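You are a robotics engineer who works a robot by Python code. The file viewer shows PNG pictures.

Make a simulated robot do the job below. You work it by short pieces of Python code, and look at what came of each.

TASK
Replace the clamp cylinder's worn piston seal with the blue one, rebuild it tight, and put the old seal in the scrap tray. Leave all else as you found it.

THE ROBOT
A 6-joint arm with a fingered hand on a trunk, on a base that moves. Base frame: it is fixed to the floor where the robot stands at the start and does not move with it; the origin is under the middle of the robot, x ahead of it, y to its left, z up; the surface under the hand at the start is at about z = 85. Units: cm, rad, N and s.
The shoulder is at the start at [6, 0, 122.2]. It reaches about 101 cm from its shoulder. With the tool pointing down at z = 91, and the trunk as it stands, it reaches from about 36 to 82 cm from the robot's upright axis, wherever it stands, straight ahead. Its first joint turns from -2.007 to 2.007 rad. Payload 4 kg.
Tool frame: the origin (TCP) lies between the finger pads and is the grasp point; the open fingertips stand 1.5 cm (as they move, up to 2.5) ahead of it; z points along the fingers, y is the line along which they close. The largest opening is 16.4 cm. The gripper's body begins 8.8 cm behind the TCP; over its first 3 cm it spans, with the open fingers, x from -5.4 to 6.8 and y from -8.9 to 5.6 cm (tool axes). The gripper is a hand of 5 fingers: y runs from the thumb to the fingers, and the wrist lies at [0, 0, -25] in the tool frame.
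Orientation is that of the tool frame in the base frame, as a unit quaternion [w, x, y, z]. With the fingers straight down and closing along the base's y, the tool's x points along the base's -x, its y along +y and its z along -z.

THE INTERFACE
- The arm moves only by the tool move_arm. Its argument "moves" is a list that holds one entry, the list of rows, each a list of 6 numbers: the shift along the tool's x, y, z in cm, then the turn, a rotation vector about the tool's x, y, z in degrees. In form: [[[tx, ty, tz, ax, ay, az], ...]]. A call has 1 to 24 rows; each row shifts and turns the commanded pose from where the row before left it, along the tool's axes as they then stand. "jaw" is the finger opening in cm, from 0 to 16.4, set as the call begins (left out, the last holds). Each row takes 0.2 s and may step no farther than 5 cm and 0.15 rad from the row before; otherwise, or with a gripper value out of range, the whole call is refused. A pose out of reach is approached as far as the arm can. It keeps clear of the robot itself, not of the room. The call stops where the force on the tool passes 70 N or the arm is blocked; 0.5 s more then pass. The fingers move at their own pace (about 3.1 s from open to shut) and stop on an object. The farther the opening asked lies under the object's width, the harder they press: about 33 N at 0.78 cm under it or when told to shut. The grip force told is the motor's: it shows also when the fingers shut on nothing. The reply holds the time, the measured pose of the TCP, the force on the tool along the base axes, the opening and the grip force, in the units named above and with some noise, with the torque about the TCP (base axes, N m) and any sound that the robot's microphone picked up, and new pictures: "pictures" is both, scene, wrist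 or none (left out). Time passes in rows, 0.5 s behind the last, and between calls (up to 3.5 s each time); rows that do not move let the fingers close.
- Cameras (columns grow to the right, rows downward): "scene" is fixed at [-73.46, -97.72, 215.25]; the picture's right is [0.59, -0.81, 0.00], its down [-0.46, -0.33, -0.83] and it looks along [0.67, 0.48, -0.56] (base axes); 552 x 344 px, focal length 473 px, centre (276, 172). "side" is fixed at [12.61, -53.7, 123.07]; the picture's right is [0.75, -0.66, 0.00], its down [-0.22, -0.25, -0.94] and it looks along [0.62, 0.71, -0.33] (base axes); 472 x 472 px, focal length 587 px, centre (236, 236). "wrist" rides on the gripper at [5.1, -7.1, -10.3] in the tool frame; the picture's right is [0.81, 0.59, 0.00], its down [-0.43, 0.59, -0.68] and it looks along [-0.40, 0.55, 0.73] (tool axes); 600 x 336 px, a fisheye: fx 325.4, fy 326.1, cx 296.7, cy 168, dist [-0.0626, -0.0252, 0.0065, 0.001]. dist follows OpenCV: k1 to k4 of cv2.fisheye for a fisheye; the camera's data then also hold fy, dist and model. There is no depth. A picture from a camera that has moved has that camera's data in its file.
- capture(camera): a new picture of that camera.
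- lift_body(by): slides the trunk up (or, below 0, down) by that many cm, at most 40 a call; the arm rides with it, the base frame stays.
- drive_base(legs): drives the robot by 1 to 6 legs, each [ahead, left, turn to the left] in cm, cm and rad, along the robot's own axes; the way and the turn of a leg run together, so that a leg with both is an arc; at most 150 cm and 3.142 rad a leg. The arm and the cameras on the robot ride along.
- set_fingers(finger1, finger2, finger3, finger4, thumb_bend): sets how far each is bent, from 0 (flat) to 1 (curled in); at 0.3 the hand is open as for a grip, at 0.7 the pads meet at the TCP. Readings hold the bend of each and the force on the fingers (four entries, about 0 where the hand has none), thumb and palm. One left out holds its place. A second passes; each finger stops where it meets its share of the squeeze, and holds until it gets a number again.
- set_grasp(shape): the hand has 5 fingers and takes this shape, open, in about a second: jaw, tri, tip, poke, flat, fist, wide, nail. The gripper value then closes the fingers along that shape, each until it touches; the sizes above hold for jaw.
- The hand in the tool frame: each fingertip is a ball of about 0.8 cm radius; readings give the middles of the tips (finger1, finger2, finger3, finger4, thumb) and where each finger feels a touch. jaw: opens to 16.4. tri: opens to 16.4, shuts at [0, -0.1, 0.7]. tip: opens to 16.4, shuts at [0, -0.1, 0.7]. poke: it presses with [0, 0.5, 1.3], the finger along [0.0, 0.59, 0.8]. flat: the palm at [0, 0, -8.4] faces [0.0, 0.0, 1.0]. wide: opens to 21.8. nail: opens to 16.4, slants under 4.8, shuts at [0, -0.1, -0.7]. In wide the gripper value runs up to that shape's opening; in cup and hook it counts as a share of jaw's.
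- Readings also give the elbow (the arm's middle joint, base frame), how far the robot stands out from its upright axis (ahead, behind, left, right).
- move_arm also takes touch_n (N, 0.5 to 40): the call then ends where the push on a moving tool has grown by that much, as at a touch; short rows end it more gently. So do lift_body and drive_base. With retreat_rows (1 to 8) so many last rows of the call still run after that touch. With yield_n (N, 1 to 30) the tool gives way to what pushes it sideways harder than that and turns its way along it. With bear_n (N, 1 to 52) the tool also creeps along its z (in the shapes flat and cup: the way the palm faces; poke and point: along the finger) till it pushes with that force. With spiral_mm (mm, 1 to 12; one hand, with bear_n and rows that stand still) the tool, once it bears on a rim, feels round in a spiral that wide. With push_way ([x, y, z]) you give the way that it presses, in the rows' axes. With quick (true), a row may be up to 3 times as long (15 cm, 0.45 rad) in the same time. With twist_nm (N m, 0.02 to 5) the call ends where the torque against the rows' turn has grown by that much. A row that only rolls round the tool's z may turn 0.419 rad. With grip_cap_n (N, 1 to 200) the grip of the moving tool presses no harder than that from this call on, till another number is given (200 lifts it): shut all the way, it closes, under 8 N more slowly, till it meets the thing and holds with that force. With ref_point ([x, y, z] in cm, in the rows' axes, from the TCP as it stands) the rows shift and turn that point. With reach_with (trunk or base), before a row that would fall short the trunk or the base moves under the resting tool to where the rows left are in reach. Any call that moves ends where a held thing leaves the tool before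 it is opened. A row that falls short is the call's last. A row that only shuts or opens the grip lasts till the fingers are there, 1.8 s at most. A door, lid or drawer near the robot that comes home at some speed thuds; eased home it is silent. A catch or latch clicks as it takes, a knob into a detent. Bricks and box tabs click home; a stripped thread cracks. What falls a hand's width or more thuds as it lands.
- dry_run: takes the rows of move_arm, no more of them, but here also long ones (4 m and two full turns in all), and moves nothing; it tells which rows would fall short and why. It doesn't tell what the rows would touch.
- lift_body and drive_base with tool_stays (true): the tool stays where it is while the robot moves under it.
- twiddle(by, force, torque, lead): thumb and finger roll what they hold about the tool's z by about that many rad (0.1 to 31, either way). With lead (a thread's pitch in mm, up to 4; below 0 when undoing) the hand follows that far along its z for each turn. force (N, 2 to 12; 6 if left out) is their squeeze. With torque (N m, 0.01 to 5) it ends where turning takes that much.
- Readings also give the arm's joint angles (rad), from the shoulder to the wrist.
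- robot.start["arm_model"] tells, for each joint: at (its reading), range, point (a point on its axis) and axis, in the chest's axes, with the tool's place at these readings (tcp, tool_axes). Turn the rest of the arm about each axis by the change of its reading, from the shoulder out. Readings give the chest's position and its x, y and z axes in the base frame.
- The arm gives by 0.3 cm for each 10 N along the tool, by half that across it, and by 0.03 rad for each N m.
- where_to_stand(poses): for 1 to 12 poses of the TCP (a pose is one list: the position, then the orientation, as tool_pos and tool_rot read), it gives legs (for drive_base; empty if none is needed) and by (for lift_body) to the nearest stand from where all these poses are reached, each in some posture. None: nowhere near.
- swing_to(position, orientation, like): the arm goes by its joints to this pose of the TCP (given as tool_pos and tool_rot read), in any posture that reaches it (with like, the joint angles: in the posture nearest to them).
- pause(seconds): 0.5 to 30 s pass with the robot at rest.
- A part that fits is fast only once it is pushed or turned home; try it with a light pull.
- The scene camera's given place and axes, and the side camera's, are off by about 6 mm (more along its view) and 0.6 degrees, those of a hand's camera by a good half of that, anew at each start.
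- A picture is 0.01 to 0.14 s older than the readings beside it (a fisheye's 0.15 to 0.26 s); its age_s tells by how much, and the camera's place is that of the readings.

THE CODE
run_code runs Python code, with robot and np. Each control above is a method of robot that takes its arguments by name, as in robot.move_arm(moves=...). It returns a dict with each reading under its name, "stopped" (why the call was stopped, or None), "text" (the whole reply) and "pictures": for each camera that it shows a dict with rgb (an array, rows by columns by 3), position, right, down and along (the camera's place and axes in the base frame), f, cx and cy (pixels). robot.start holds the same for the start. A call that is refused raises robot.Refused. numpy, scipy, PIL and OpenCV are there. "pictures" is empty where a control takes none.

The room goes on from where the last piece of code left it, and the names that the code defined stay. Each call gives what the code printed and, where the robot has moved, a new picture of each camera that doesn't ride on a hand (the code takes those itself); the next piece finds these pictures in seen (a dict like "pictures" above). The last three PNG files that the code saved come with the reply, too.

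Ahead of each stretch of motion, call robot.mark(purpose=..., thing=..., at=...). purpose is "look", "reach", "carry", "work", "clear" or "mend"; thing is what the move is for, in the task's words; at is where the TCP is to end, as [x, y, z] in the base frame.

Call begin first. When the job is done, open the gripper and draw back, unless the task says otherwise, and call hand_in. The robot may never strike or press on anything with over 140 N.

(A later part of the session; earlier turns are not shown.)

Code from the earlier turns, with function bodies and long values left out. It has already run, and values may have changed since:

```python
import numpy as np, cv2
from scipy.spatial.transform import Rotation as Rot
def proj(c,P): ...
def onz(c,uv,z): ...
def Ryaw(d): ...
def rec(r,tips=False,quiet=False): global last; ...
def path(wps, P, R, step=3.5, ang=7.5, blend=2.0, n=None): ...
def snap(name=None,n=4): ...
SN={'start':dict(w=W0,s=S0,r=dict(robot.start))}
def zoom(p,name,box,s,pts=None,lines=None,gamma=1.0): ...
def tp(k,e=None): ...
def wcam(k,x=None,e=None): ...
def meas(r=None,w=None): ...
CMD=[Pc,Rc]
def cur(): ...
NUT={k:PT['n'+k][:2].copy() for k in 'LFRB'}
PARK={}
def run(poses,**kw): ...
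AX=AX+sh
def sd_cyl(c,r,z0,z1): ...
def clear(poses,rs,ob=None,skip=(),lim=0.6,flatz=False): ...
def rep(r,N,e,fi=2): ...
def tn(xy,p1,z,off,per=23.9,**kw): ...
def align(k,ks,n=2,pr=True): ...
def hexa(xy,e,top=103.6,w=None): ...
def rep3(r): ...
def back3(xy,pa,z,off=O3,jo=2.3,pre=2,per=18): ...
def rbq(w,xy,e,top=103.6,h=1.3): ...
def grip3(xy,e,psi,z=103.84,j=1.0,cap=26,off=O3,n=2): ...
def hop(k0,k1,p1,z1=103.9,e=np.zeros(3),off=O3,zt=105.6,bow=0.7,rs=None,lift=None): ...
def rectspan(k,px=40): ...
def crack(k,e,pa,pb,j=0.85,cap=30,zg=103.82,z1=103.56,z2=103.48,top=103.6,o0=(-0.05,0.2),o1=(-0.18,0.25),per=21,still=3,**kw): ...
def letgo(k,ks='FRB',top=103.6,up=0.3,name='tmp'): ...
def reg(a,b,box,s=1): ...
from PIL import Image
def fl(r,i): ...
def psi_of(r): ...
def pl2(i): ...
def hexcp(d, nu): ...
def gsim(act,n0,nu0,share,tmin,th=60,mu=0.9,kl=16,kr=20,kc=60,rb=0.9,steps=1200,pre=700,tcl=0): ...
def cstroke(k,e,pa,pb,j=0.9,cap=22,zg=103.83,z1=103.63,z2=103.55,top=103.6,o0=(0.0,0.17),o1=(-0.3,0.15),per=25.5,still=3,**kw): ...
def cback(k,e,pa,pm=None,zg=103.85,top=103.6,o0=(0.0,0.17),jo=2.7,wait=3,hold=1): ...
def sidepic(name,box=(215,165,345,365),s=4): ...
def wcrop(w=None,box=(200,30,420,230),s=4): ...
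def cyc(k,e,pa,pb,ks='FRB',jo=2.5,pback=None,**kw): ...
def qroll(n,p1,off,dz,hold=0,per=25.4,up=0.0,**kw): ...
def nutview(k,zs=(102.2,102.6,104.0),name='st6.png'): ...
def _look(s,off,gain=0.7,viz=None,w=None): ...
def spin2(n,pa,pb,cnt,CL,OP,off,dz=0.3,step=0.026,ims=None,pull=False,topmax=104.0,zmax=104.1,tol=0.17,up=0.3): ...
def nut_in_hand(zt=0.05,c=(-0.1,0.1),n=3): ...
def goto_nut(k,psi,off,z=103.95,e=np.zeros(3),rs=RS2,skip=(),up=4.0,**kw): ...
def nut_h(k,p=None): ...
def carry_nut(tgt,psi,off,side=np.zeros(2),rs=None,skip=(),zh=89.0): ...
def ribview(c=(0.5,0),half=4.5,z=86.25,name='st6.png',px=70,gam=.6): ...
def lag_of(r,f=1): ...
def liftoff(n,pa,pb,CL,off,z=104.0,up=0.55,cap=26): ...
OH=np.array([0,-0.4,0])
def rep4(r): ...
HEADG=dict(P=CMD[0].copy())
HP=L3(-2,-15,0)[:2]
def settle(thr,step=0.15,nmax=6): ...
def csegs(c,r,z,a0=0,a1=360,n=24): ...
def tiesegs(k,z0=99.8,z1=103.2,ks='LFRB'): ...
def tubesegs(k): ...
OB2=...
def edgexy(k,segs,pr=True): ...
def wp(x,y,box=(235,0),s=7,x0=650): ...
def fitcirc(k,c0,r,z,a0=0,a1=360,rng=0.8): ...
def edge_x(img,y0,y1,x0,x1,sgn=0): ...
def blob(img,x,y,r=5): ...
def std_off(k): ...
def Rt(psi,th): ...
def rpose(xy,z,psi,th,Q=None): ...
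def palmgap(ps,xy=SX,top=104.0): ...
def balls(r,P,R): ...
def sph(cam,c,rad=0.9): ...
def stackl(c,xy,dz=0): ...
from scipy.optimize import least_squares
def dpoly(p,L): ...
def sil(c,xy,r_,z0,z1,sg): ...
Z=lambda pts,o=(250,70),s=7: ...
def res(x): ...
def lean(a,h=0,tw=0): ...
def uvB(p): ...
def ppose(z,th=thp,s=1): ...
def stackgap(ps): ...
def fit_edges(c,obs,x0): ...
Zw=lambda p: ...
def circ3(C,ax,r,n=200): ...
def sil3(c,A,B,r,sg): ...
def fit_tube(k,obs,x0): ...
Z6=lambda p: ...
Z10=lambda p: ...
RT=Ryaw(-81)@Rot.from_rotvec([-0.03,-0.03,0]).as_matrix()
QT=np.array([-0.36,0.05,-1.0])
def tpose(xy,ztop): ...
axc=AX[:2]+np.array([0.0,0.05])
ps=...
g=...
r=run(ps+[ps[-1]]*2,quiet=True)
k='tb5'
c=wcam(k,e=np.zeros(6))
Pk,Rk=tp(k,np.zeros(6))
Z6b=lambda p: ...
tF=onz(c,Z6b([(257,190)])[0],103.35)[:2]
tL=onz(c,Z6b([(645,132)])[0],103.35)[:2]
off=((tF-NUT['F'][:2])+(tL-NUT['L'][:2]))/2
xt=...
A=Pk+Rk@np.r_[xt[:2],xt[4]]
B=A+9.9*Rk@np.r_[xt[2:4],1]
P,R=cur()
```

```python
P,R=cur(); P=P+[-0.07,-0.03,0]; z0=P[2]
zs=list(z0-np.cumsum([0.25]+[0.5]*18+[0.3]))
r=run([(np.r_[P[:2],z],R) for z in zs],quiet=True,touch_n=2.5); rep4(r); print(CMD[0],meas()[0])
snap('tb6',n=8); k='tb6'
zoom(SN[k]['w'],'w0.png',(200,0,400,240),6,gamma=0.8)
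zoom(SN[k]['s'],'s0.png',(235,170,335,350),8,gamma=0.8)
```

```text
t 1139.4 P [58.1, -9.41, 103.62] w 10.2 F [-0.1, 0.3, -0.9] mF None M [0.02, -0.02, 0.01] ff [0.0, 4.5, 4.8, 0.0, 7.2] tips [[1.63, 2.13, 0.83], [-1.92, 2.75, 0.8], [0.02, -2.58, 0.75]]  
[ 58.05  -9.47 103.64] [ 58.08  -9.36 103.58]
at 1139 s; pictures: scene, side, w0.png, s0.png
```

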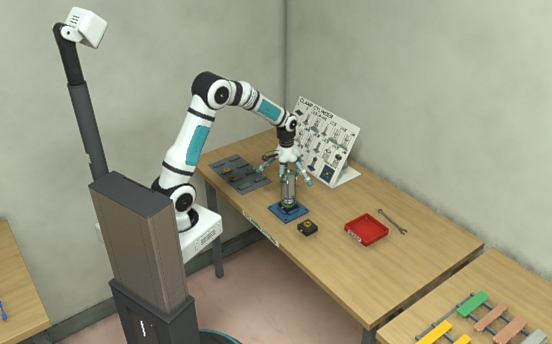

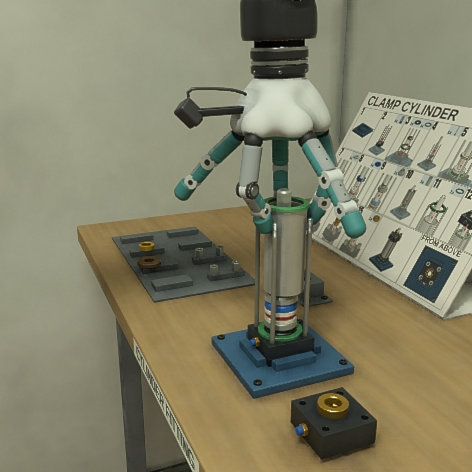

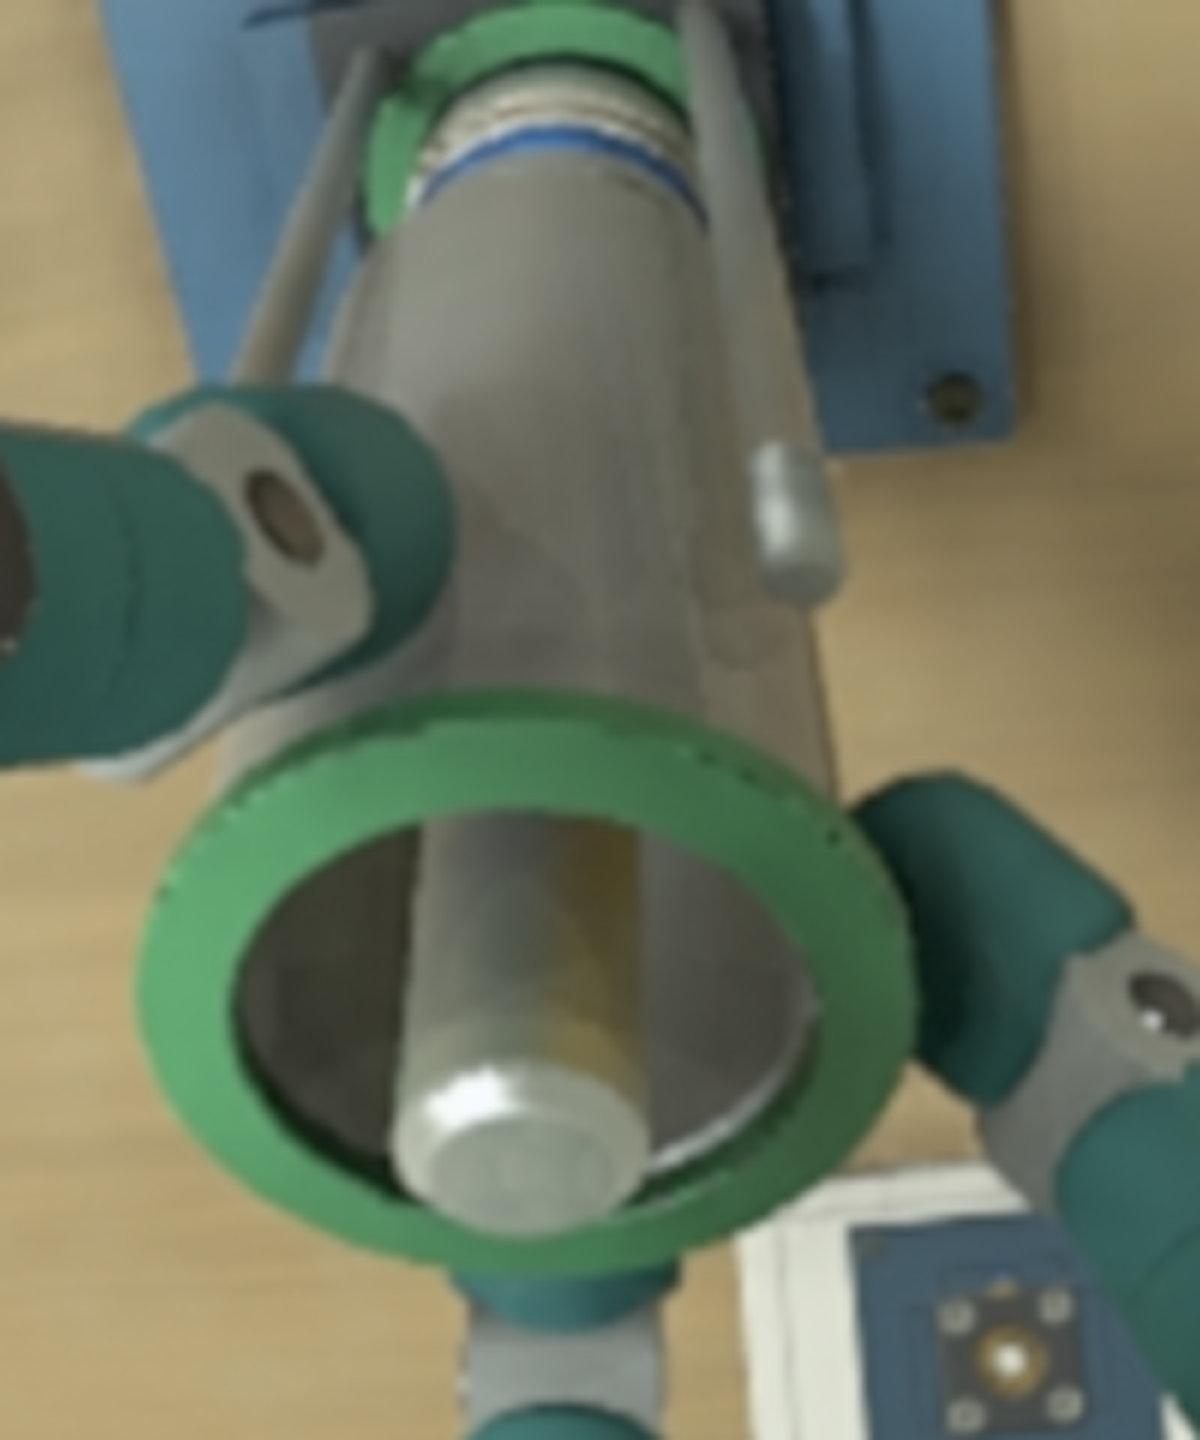

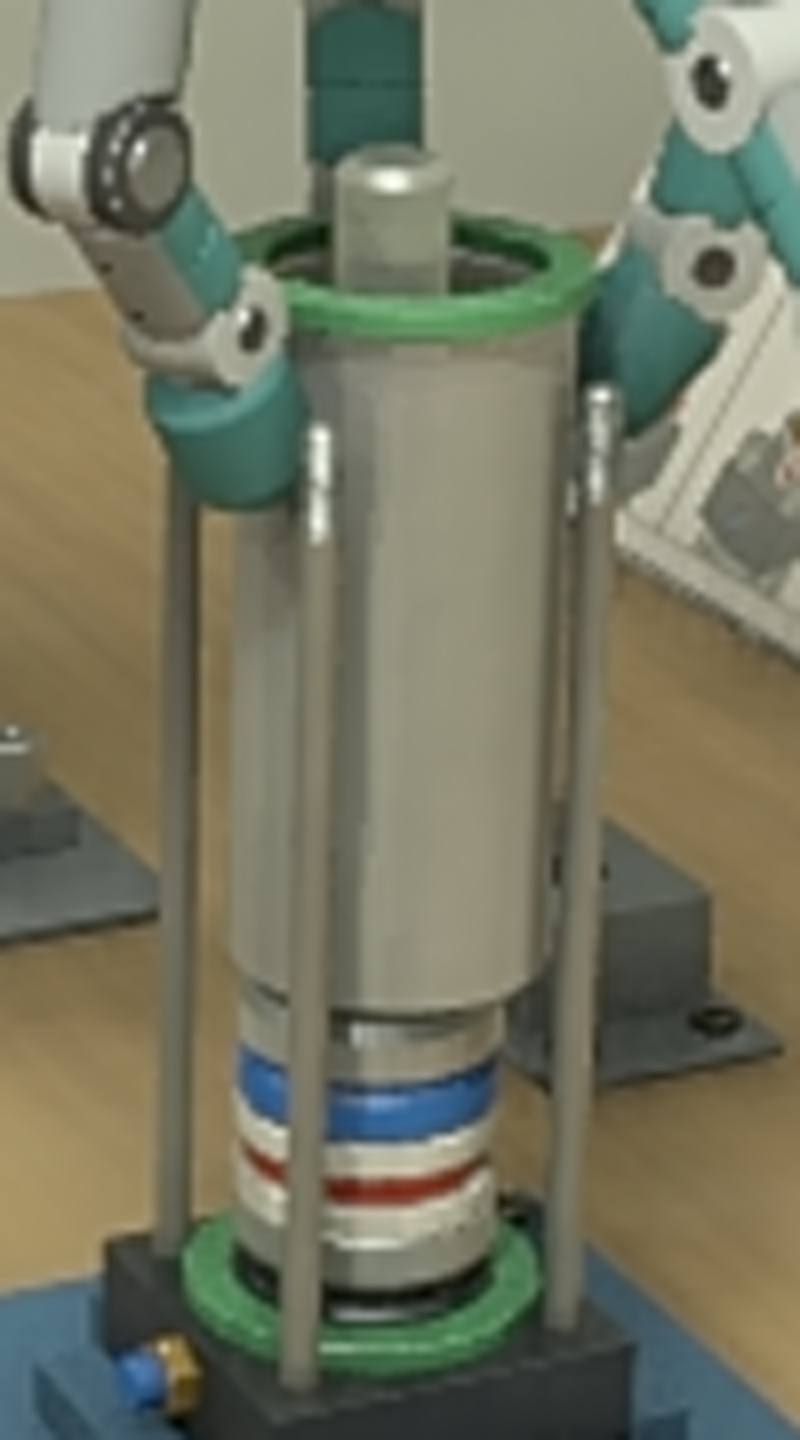

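```python
P,R=cur(); P1=P+[-0.19,0.1,-0.3]
r=run(path([(P1,R)],P,R,n=3)+[(P1,R)],quiet=True); rep4(r); print(CMD[0],meas()[0])
snap('tb7',n=8); k='tb7'
zoom(SN[k]['w'],'w0.png',(200,0,400,240),6,gamma=0.8)
zoom(SN[k]['s'],'s0.png',(235,170,335,350),8,gamma=0.8)
```

```text
t 1140.3 P [57.95, -9.45, 103.24] w 10.2 F [0.7, -0.1, -1.1] mF None M [-0.01, 0.01, 0.0] ff [0.1, 4.3, 4.7, 0.1, 7.4] tips [[1.63, 2.13, 0.83], [-1.92, 2.75, 0.8], [0.02, -2.58, 0.75]]  
[ 57.86  -9.37 103.34] [ 57.85  -9.35 103.25]
at 1140 s; pictures: scene, side, w0.png, s0.png
```

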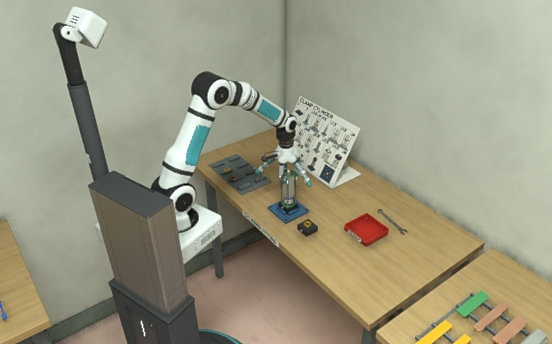

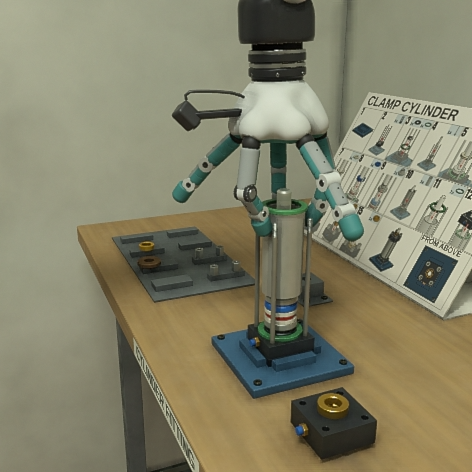

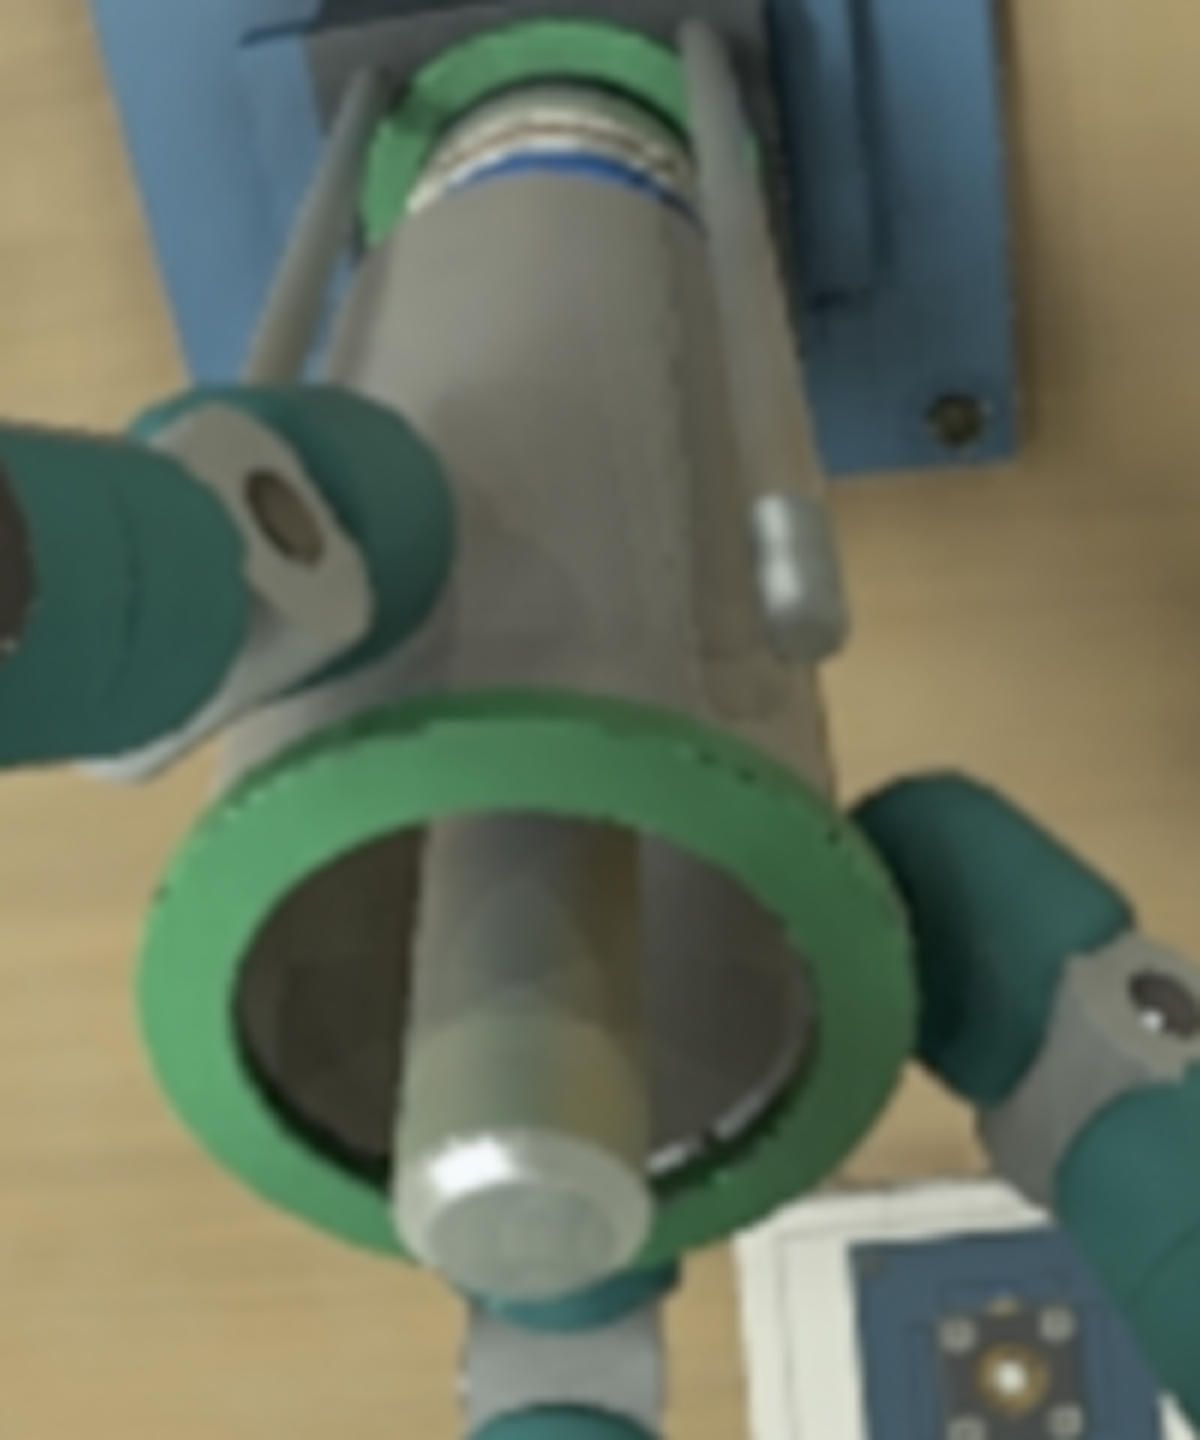

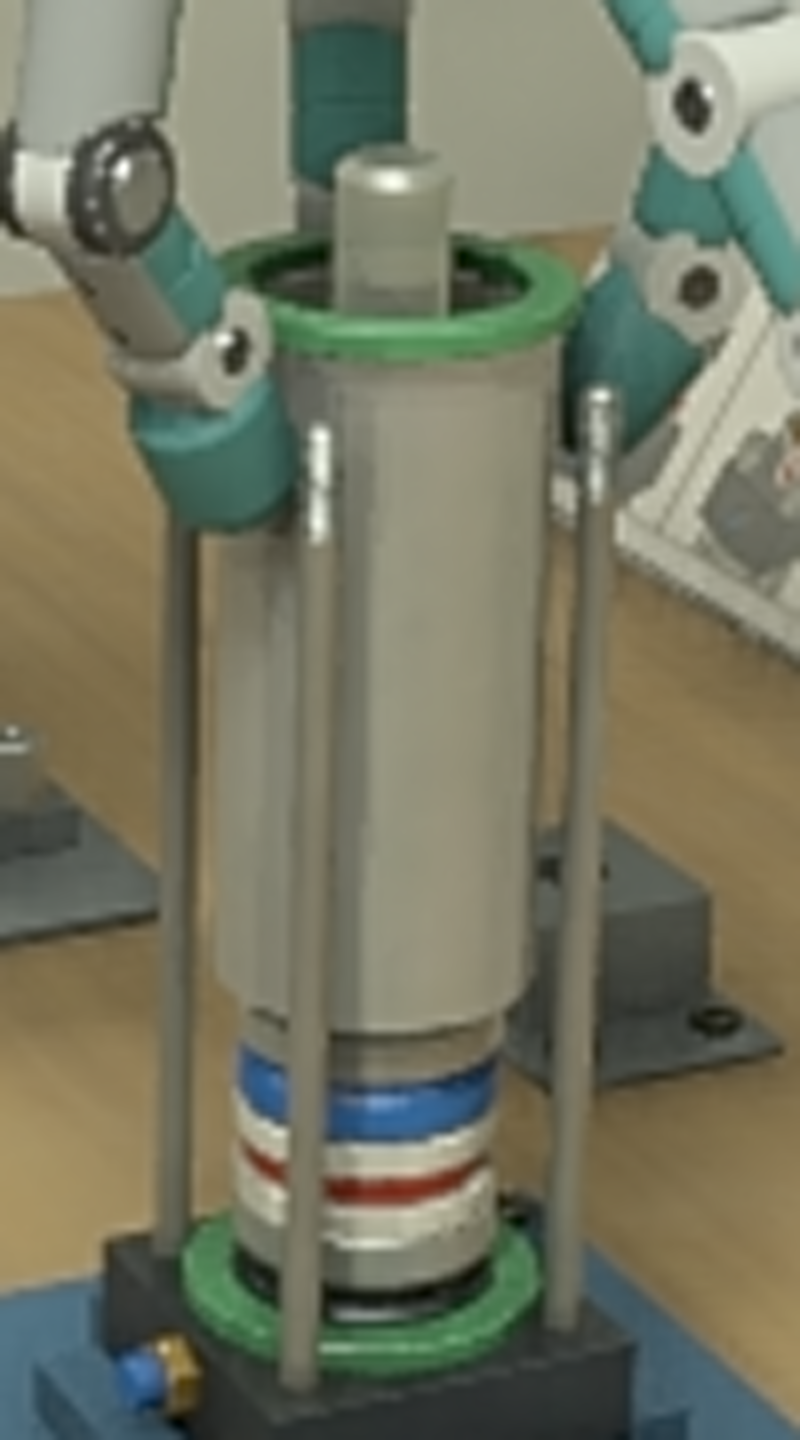

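```python
P,R=cur(); z0=P[2]
r=run([(np.r_[P[:2],z],R) for z in z0-np.arange(1,11)*0.2],quiet=True,touch_n=3.0); rep4(r); print(CMD[0],meas()[0])
snap('tb8',n=6); k='tb8'
zoom(SN[k]['w'],'w0.png',(200,0,400,240),5,gamma=0.8)
zoom(SN[k]['s'],'s0.png',(235,170,335,350),7,gamma=0.8)
```

```text
t 1142.7 P [57.8, -9.45, 101.48] w 10.2 F [0.2, 0.7, -1.0] mF None M [0.02, -0.07, 0.02] ff [0.1, 4.6, 4.8, 0.1, 7.1] tips [[1.63, 2.13, 0.83], [-1.92, 2.75, 0.8], [0.02, -2.58, 0.75]]  
[ 57.86  -9.37 101.34] [ 57.82  -9.35 101.31]
at 1143 s; pictures: scene, side, w0.png, s0.png
```

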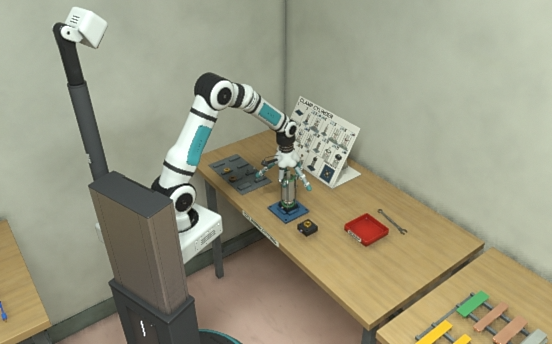

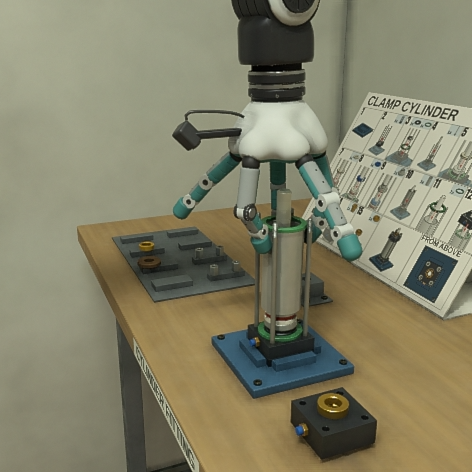

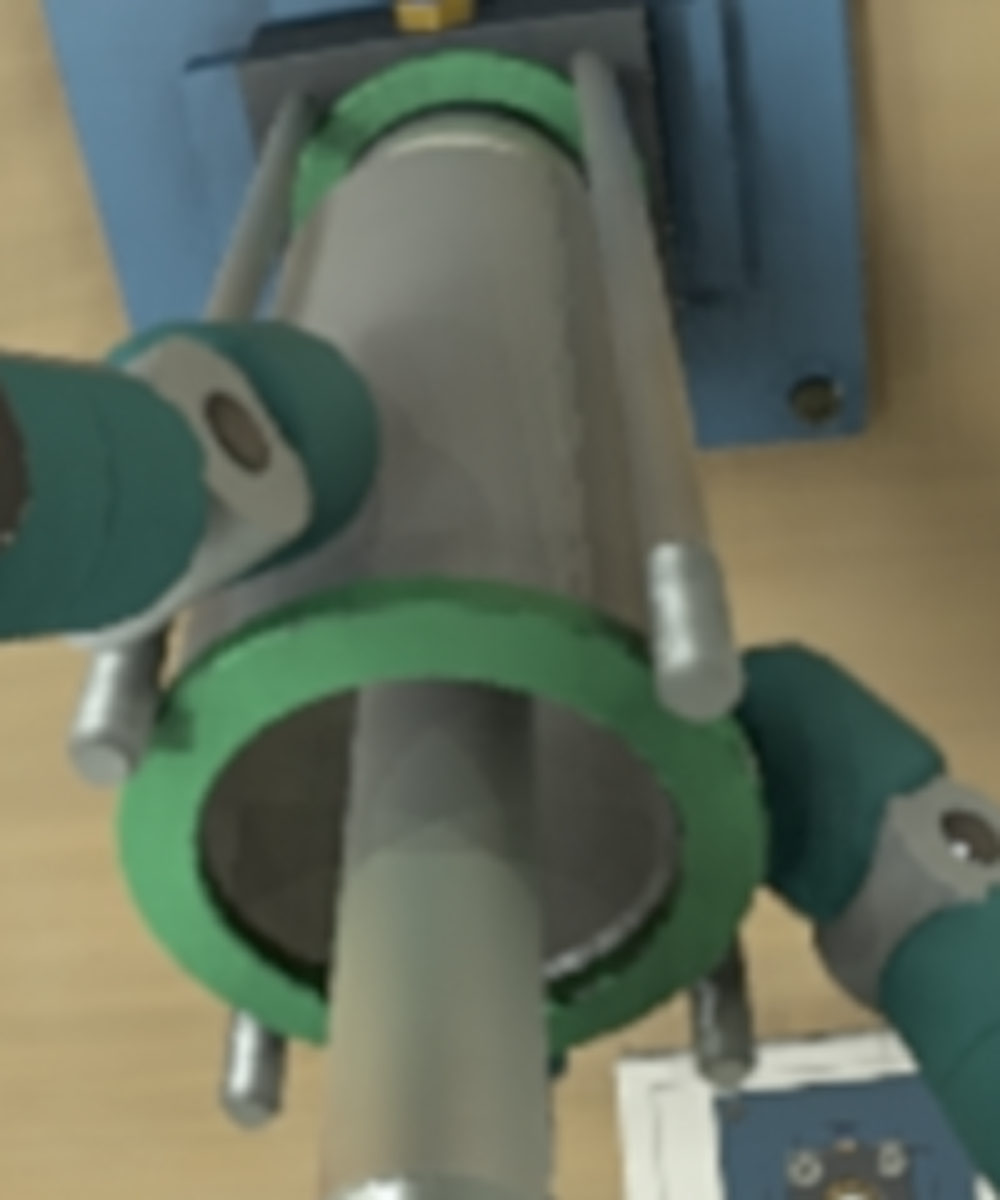

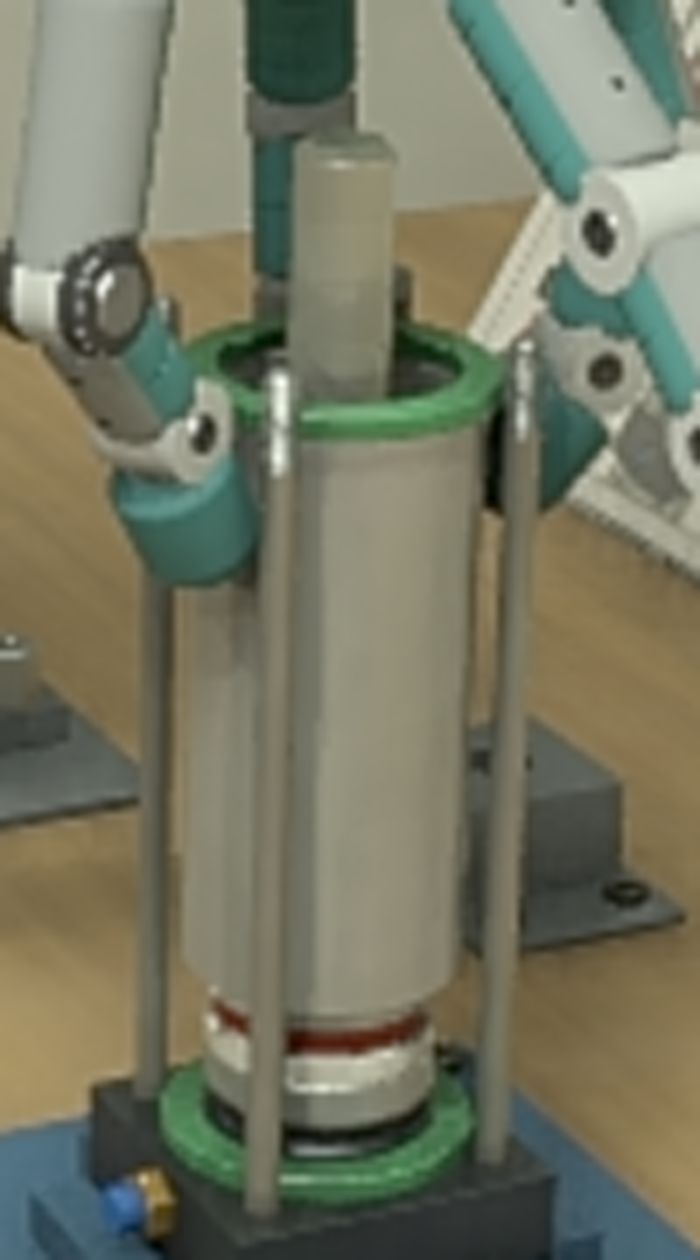

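```python
P,R=cur(); z0=P[2]
r=run([(np.r_[P[:2],z],R) for z in np.arange(z0-0.25,98.0,-0.2)],quiet=True,touch_n=4.0); rep4(r); print(CMD[0],meas()[0],r['finger forces'])
snap('tb9',n=8); k='tb9'
Image.fromarray(np.hstack([zoom(SN[k]['s'],None,(235,170,335,350),8,gamma=0.8) for k in('tb9','tube2')])).save('s0.png')
zoom(SN['tb9']['w'],'w0.png',(200,0,400,240),5,gamma=0.8)
```

```text
t 1146.7 P [57.88, -9.39, 98.24] w 10.2 F [0.3, 1.2, -0.8] mF None M [0.02, -0.02, 0.02] ff [0.0, 4.7, 5.3, 0.0, 7.6] tips [[1.63, 2.13, 0.83], [-1.92, 2.75, 0.8], [0.05, -2.58, 0.59]] stopped in row 16: the force on the tool changed by as much as was asked; the commanded pose now lies on the row's line, as far along as the tool got 
[57.83 -9.22 98.26] [57.83 -9.22 98.26] [0.0, 4.7, 5.3, 0.0, 7.6, 0.0]
at 1147 s; pictures: scene, side, s0.png, w0.png
```

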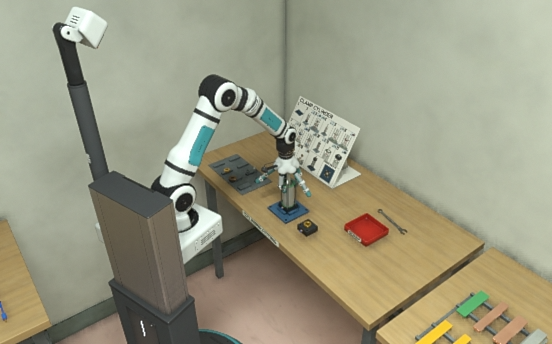

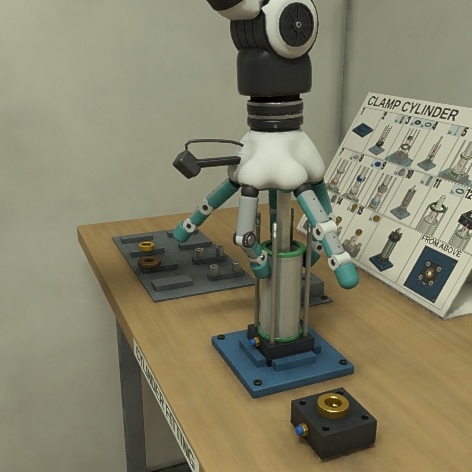

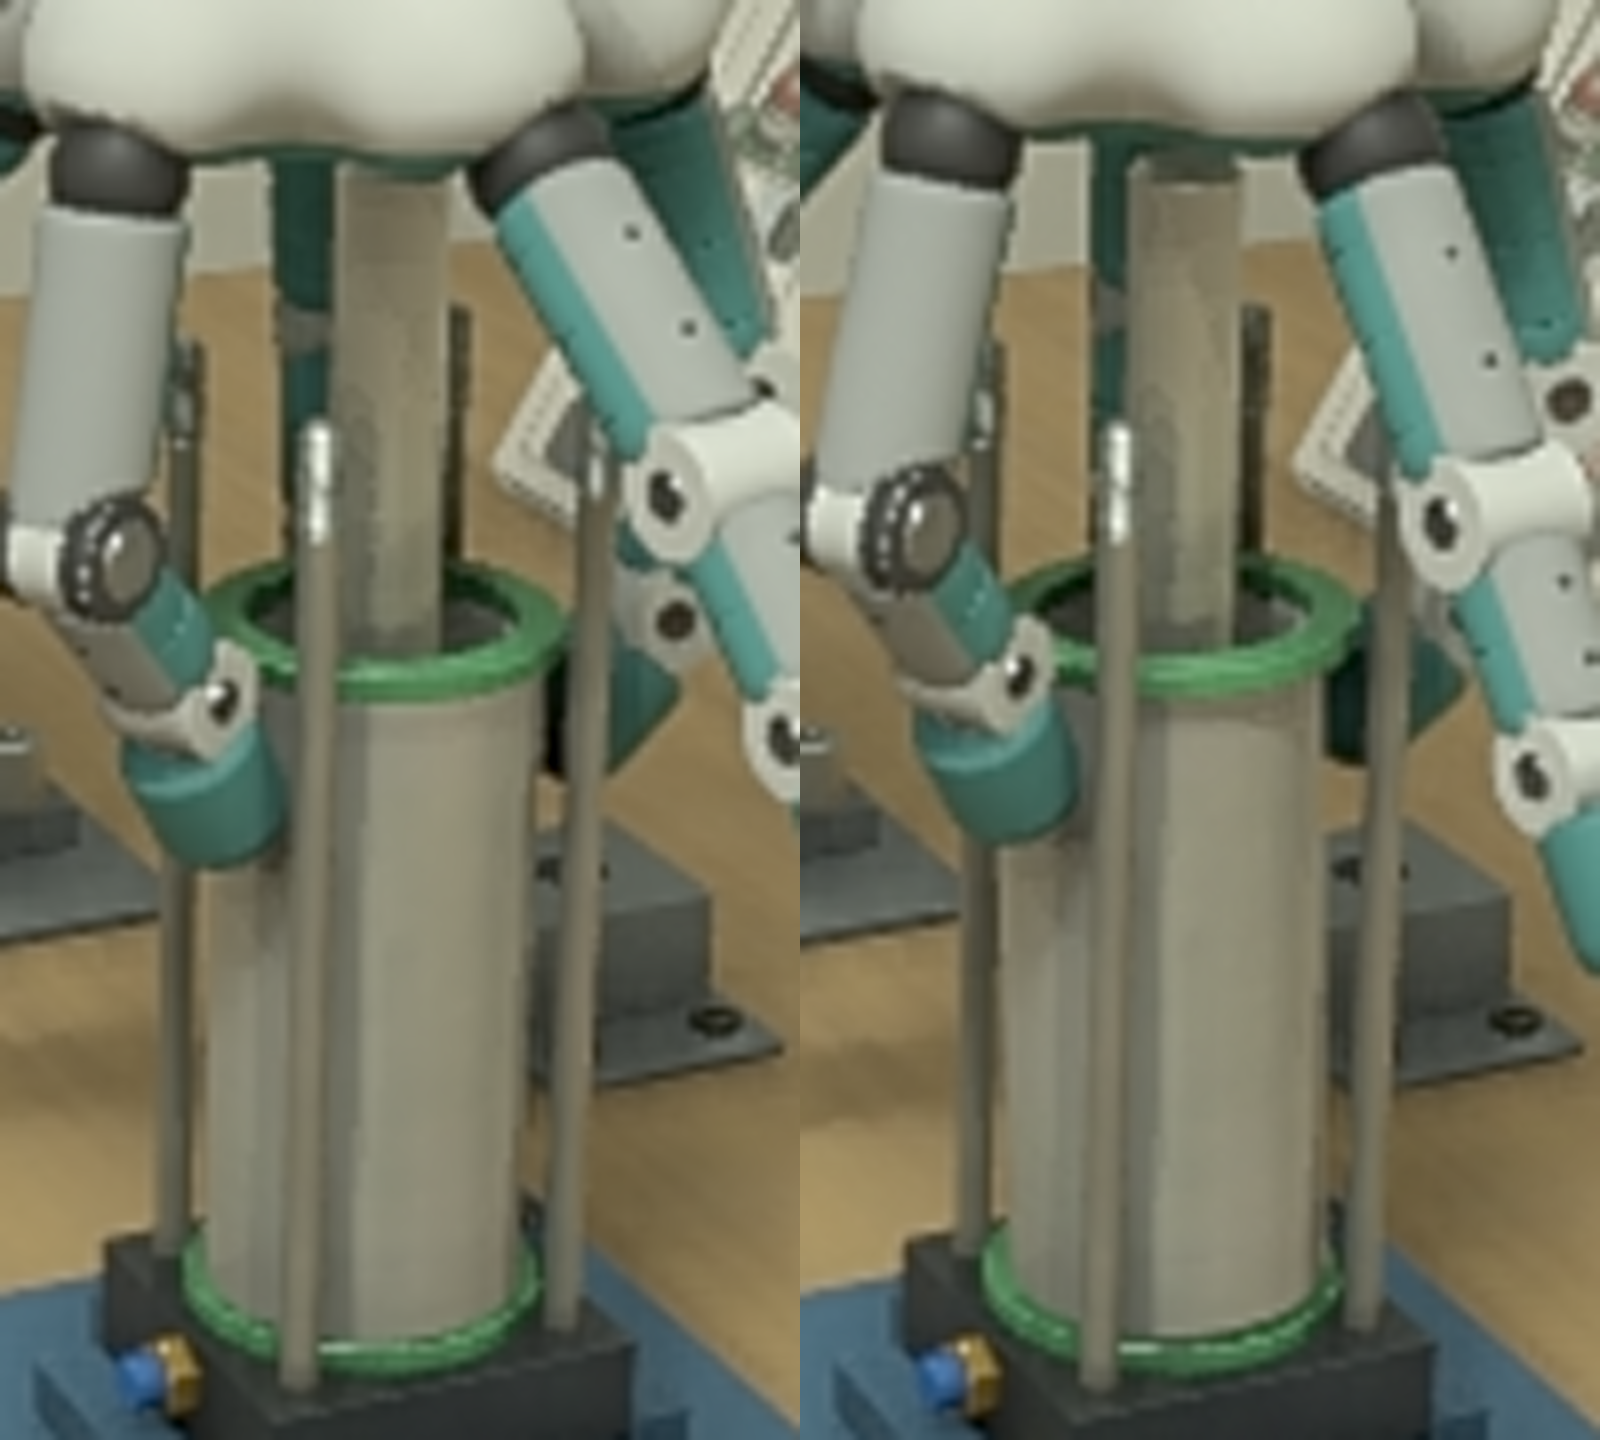

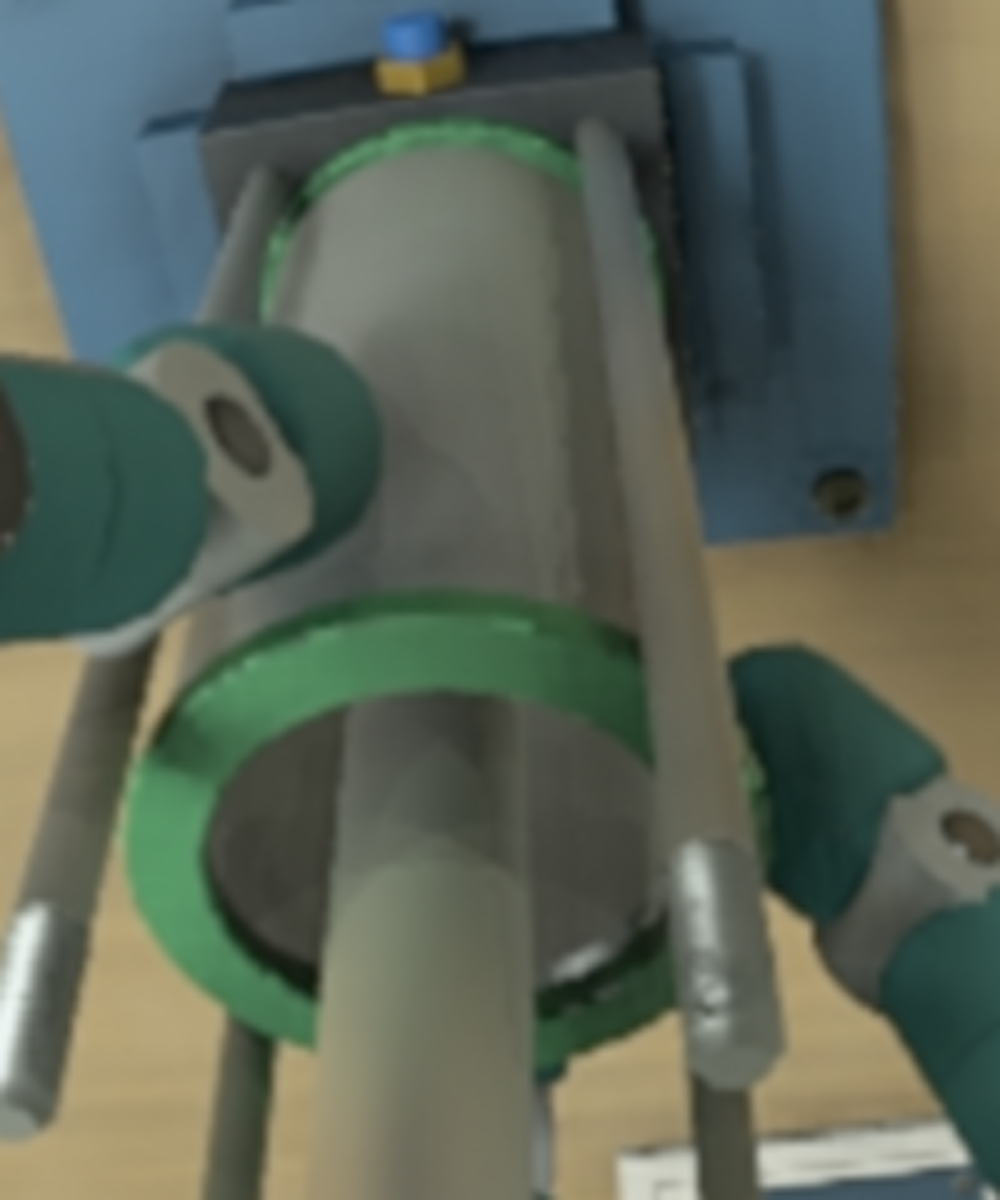

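```python
print(PARK['head'],HEADG,OH,[ (k,tp(k,np.zeros(6))[0],SN[k]['r']['grip_width']) for k in('head0','head1','head2','head3')])
P,R=cur()
robot.mark(purpose='clear',thing='cylinder tube',at=[float(P[0]),float(P[1]),109.0])
r=rec(robot.set_fingers(finger2=.55,finger3=.535,thumb_bend=.545),quiet=True); rep4(r)
R1=Ryaw(-18); P1=np.r_[51.85,-23.12,91.6]
ps1=path([(P+[0,0,10.2],R)],P,R,step=1.8)[:-1]
r=run(ps1,quiet=True); rep4(r)
snap('tb10',n=6)
P,R=cur()
ps=path([(np.r_[55.5,-15,110],Ryaw(-66)),(np.r_[52.3,-22.5,104],Ryaw(-30)),(P1+[0,0,4],R1),(P1,R1)],P,R,step=2.8,blend=1.5)
OB8={k:OB2[k] for k in('rod','table','tL','tF','tR','tB','tube')}; OB8['headP']=sd_cyl(HP[:2],4.0,85,89)
print(len(ps)); m=clear(ps,[11.7,5.2,5.2,11.7,5.2],ob=OB8,lim=2.5); assert m>0.6
robot.mark(purpose='reach',thing='cylinder head',at=[51.8,-23.12,87.7])
r=run(ps,quiet=True,jaw=8.8); rep4(r); print(CMD[0],meas()[0],r['shape'])
snap('hd0',n=8)
Image.fromarray(np.hstack([zoom(SN[k]['w'],None,(170,0,440,270),3.4,gamma=0.6) for k in('hd0','head3')])).save('w0.png')
Image.fromarray(np.hstack([zoom(SN[k]['s'],None,(245,180,325,280),11,gamma=0.8) for k in('hd0','tube0')])).save('s0.png')
zoom(SN['tb10']['w'],'w1.png',(220,0,380,180),6,gamma=0.8)
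```

```text
{'P': array([ 51.79, -23.11,  87.66]), 'psi': -18} {'P': array([ 58.31,  -9.43, 101.7 ])} [ 0.  -0.4  0. ] [('head0', array([ 58.31,  -9.48, 101.85]), 6.3), ('head1', array([ 58.36,  -9.52, 110.33]), 6.28), ('head2', array([ 51.81, -23.1 ,  87.75]), 6.28), ('head3', array([ 51.82, -23.04,  87.74]), 8.13)]
t 1147.8 P [57.87, -9.39, 98.22] w 10.14 F [0.0, -0.5, 0.9] mF [0.19, 0.11, 0.09] M [0.0, -0.03, 0.0] ff [0.0, 0.1, 0.0, 0.0, 0.0] tips [[2.18, 3.14, 0.66], [-2.54, 3.4, 0.6], [-0.02, -4.17, 0.68]]  
t 1149.5 P [57.67, -9.28, 107.72] w 10.14 F [0.6, -0.1, -0.2] mF None M [-0.01, 0.01, -0.02] ff [0.1, 0.0, 0.0, 0.1, 0.1] tips [[2.33, 3.08, 0.67], [-2.51, 3.52, 0.58], [-0.02, -4.17, 0.68]]  
13
{'rod': (0.93, '2.3', 3), 'tF': (2.26, '2.3', 4), 'tube': (1.89, 'T.0', 12), 'headP': (0.89, 'T.3', 12)}
t 1152.8 P [51.74, -23.18, 91.48] w 8.74 F [-0.5, -0.3, 0.4] mF None M [0.01, -0.01, 0.0] ff [0.0, 0.0, 0.0, 0.0, 0.1] tips [[2.99, 4.22, 0.71], [-3.01, 4.19, 0.62], [0.04, -5.17, 0.67]]  
[ 51.85 -23.12  91.6 ] [ 51.7  -23.17  91.43] tip
at 1153 s; pictures: scene, side, w0.png, s0.png, w1.png
```

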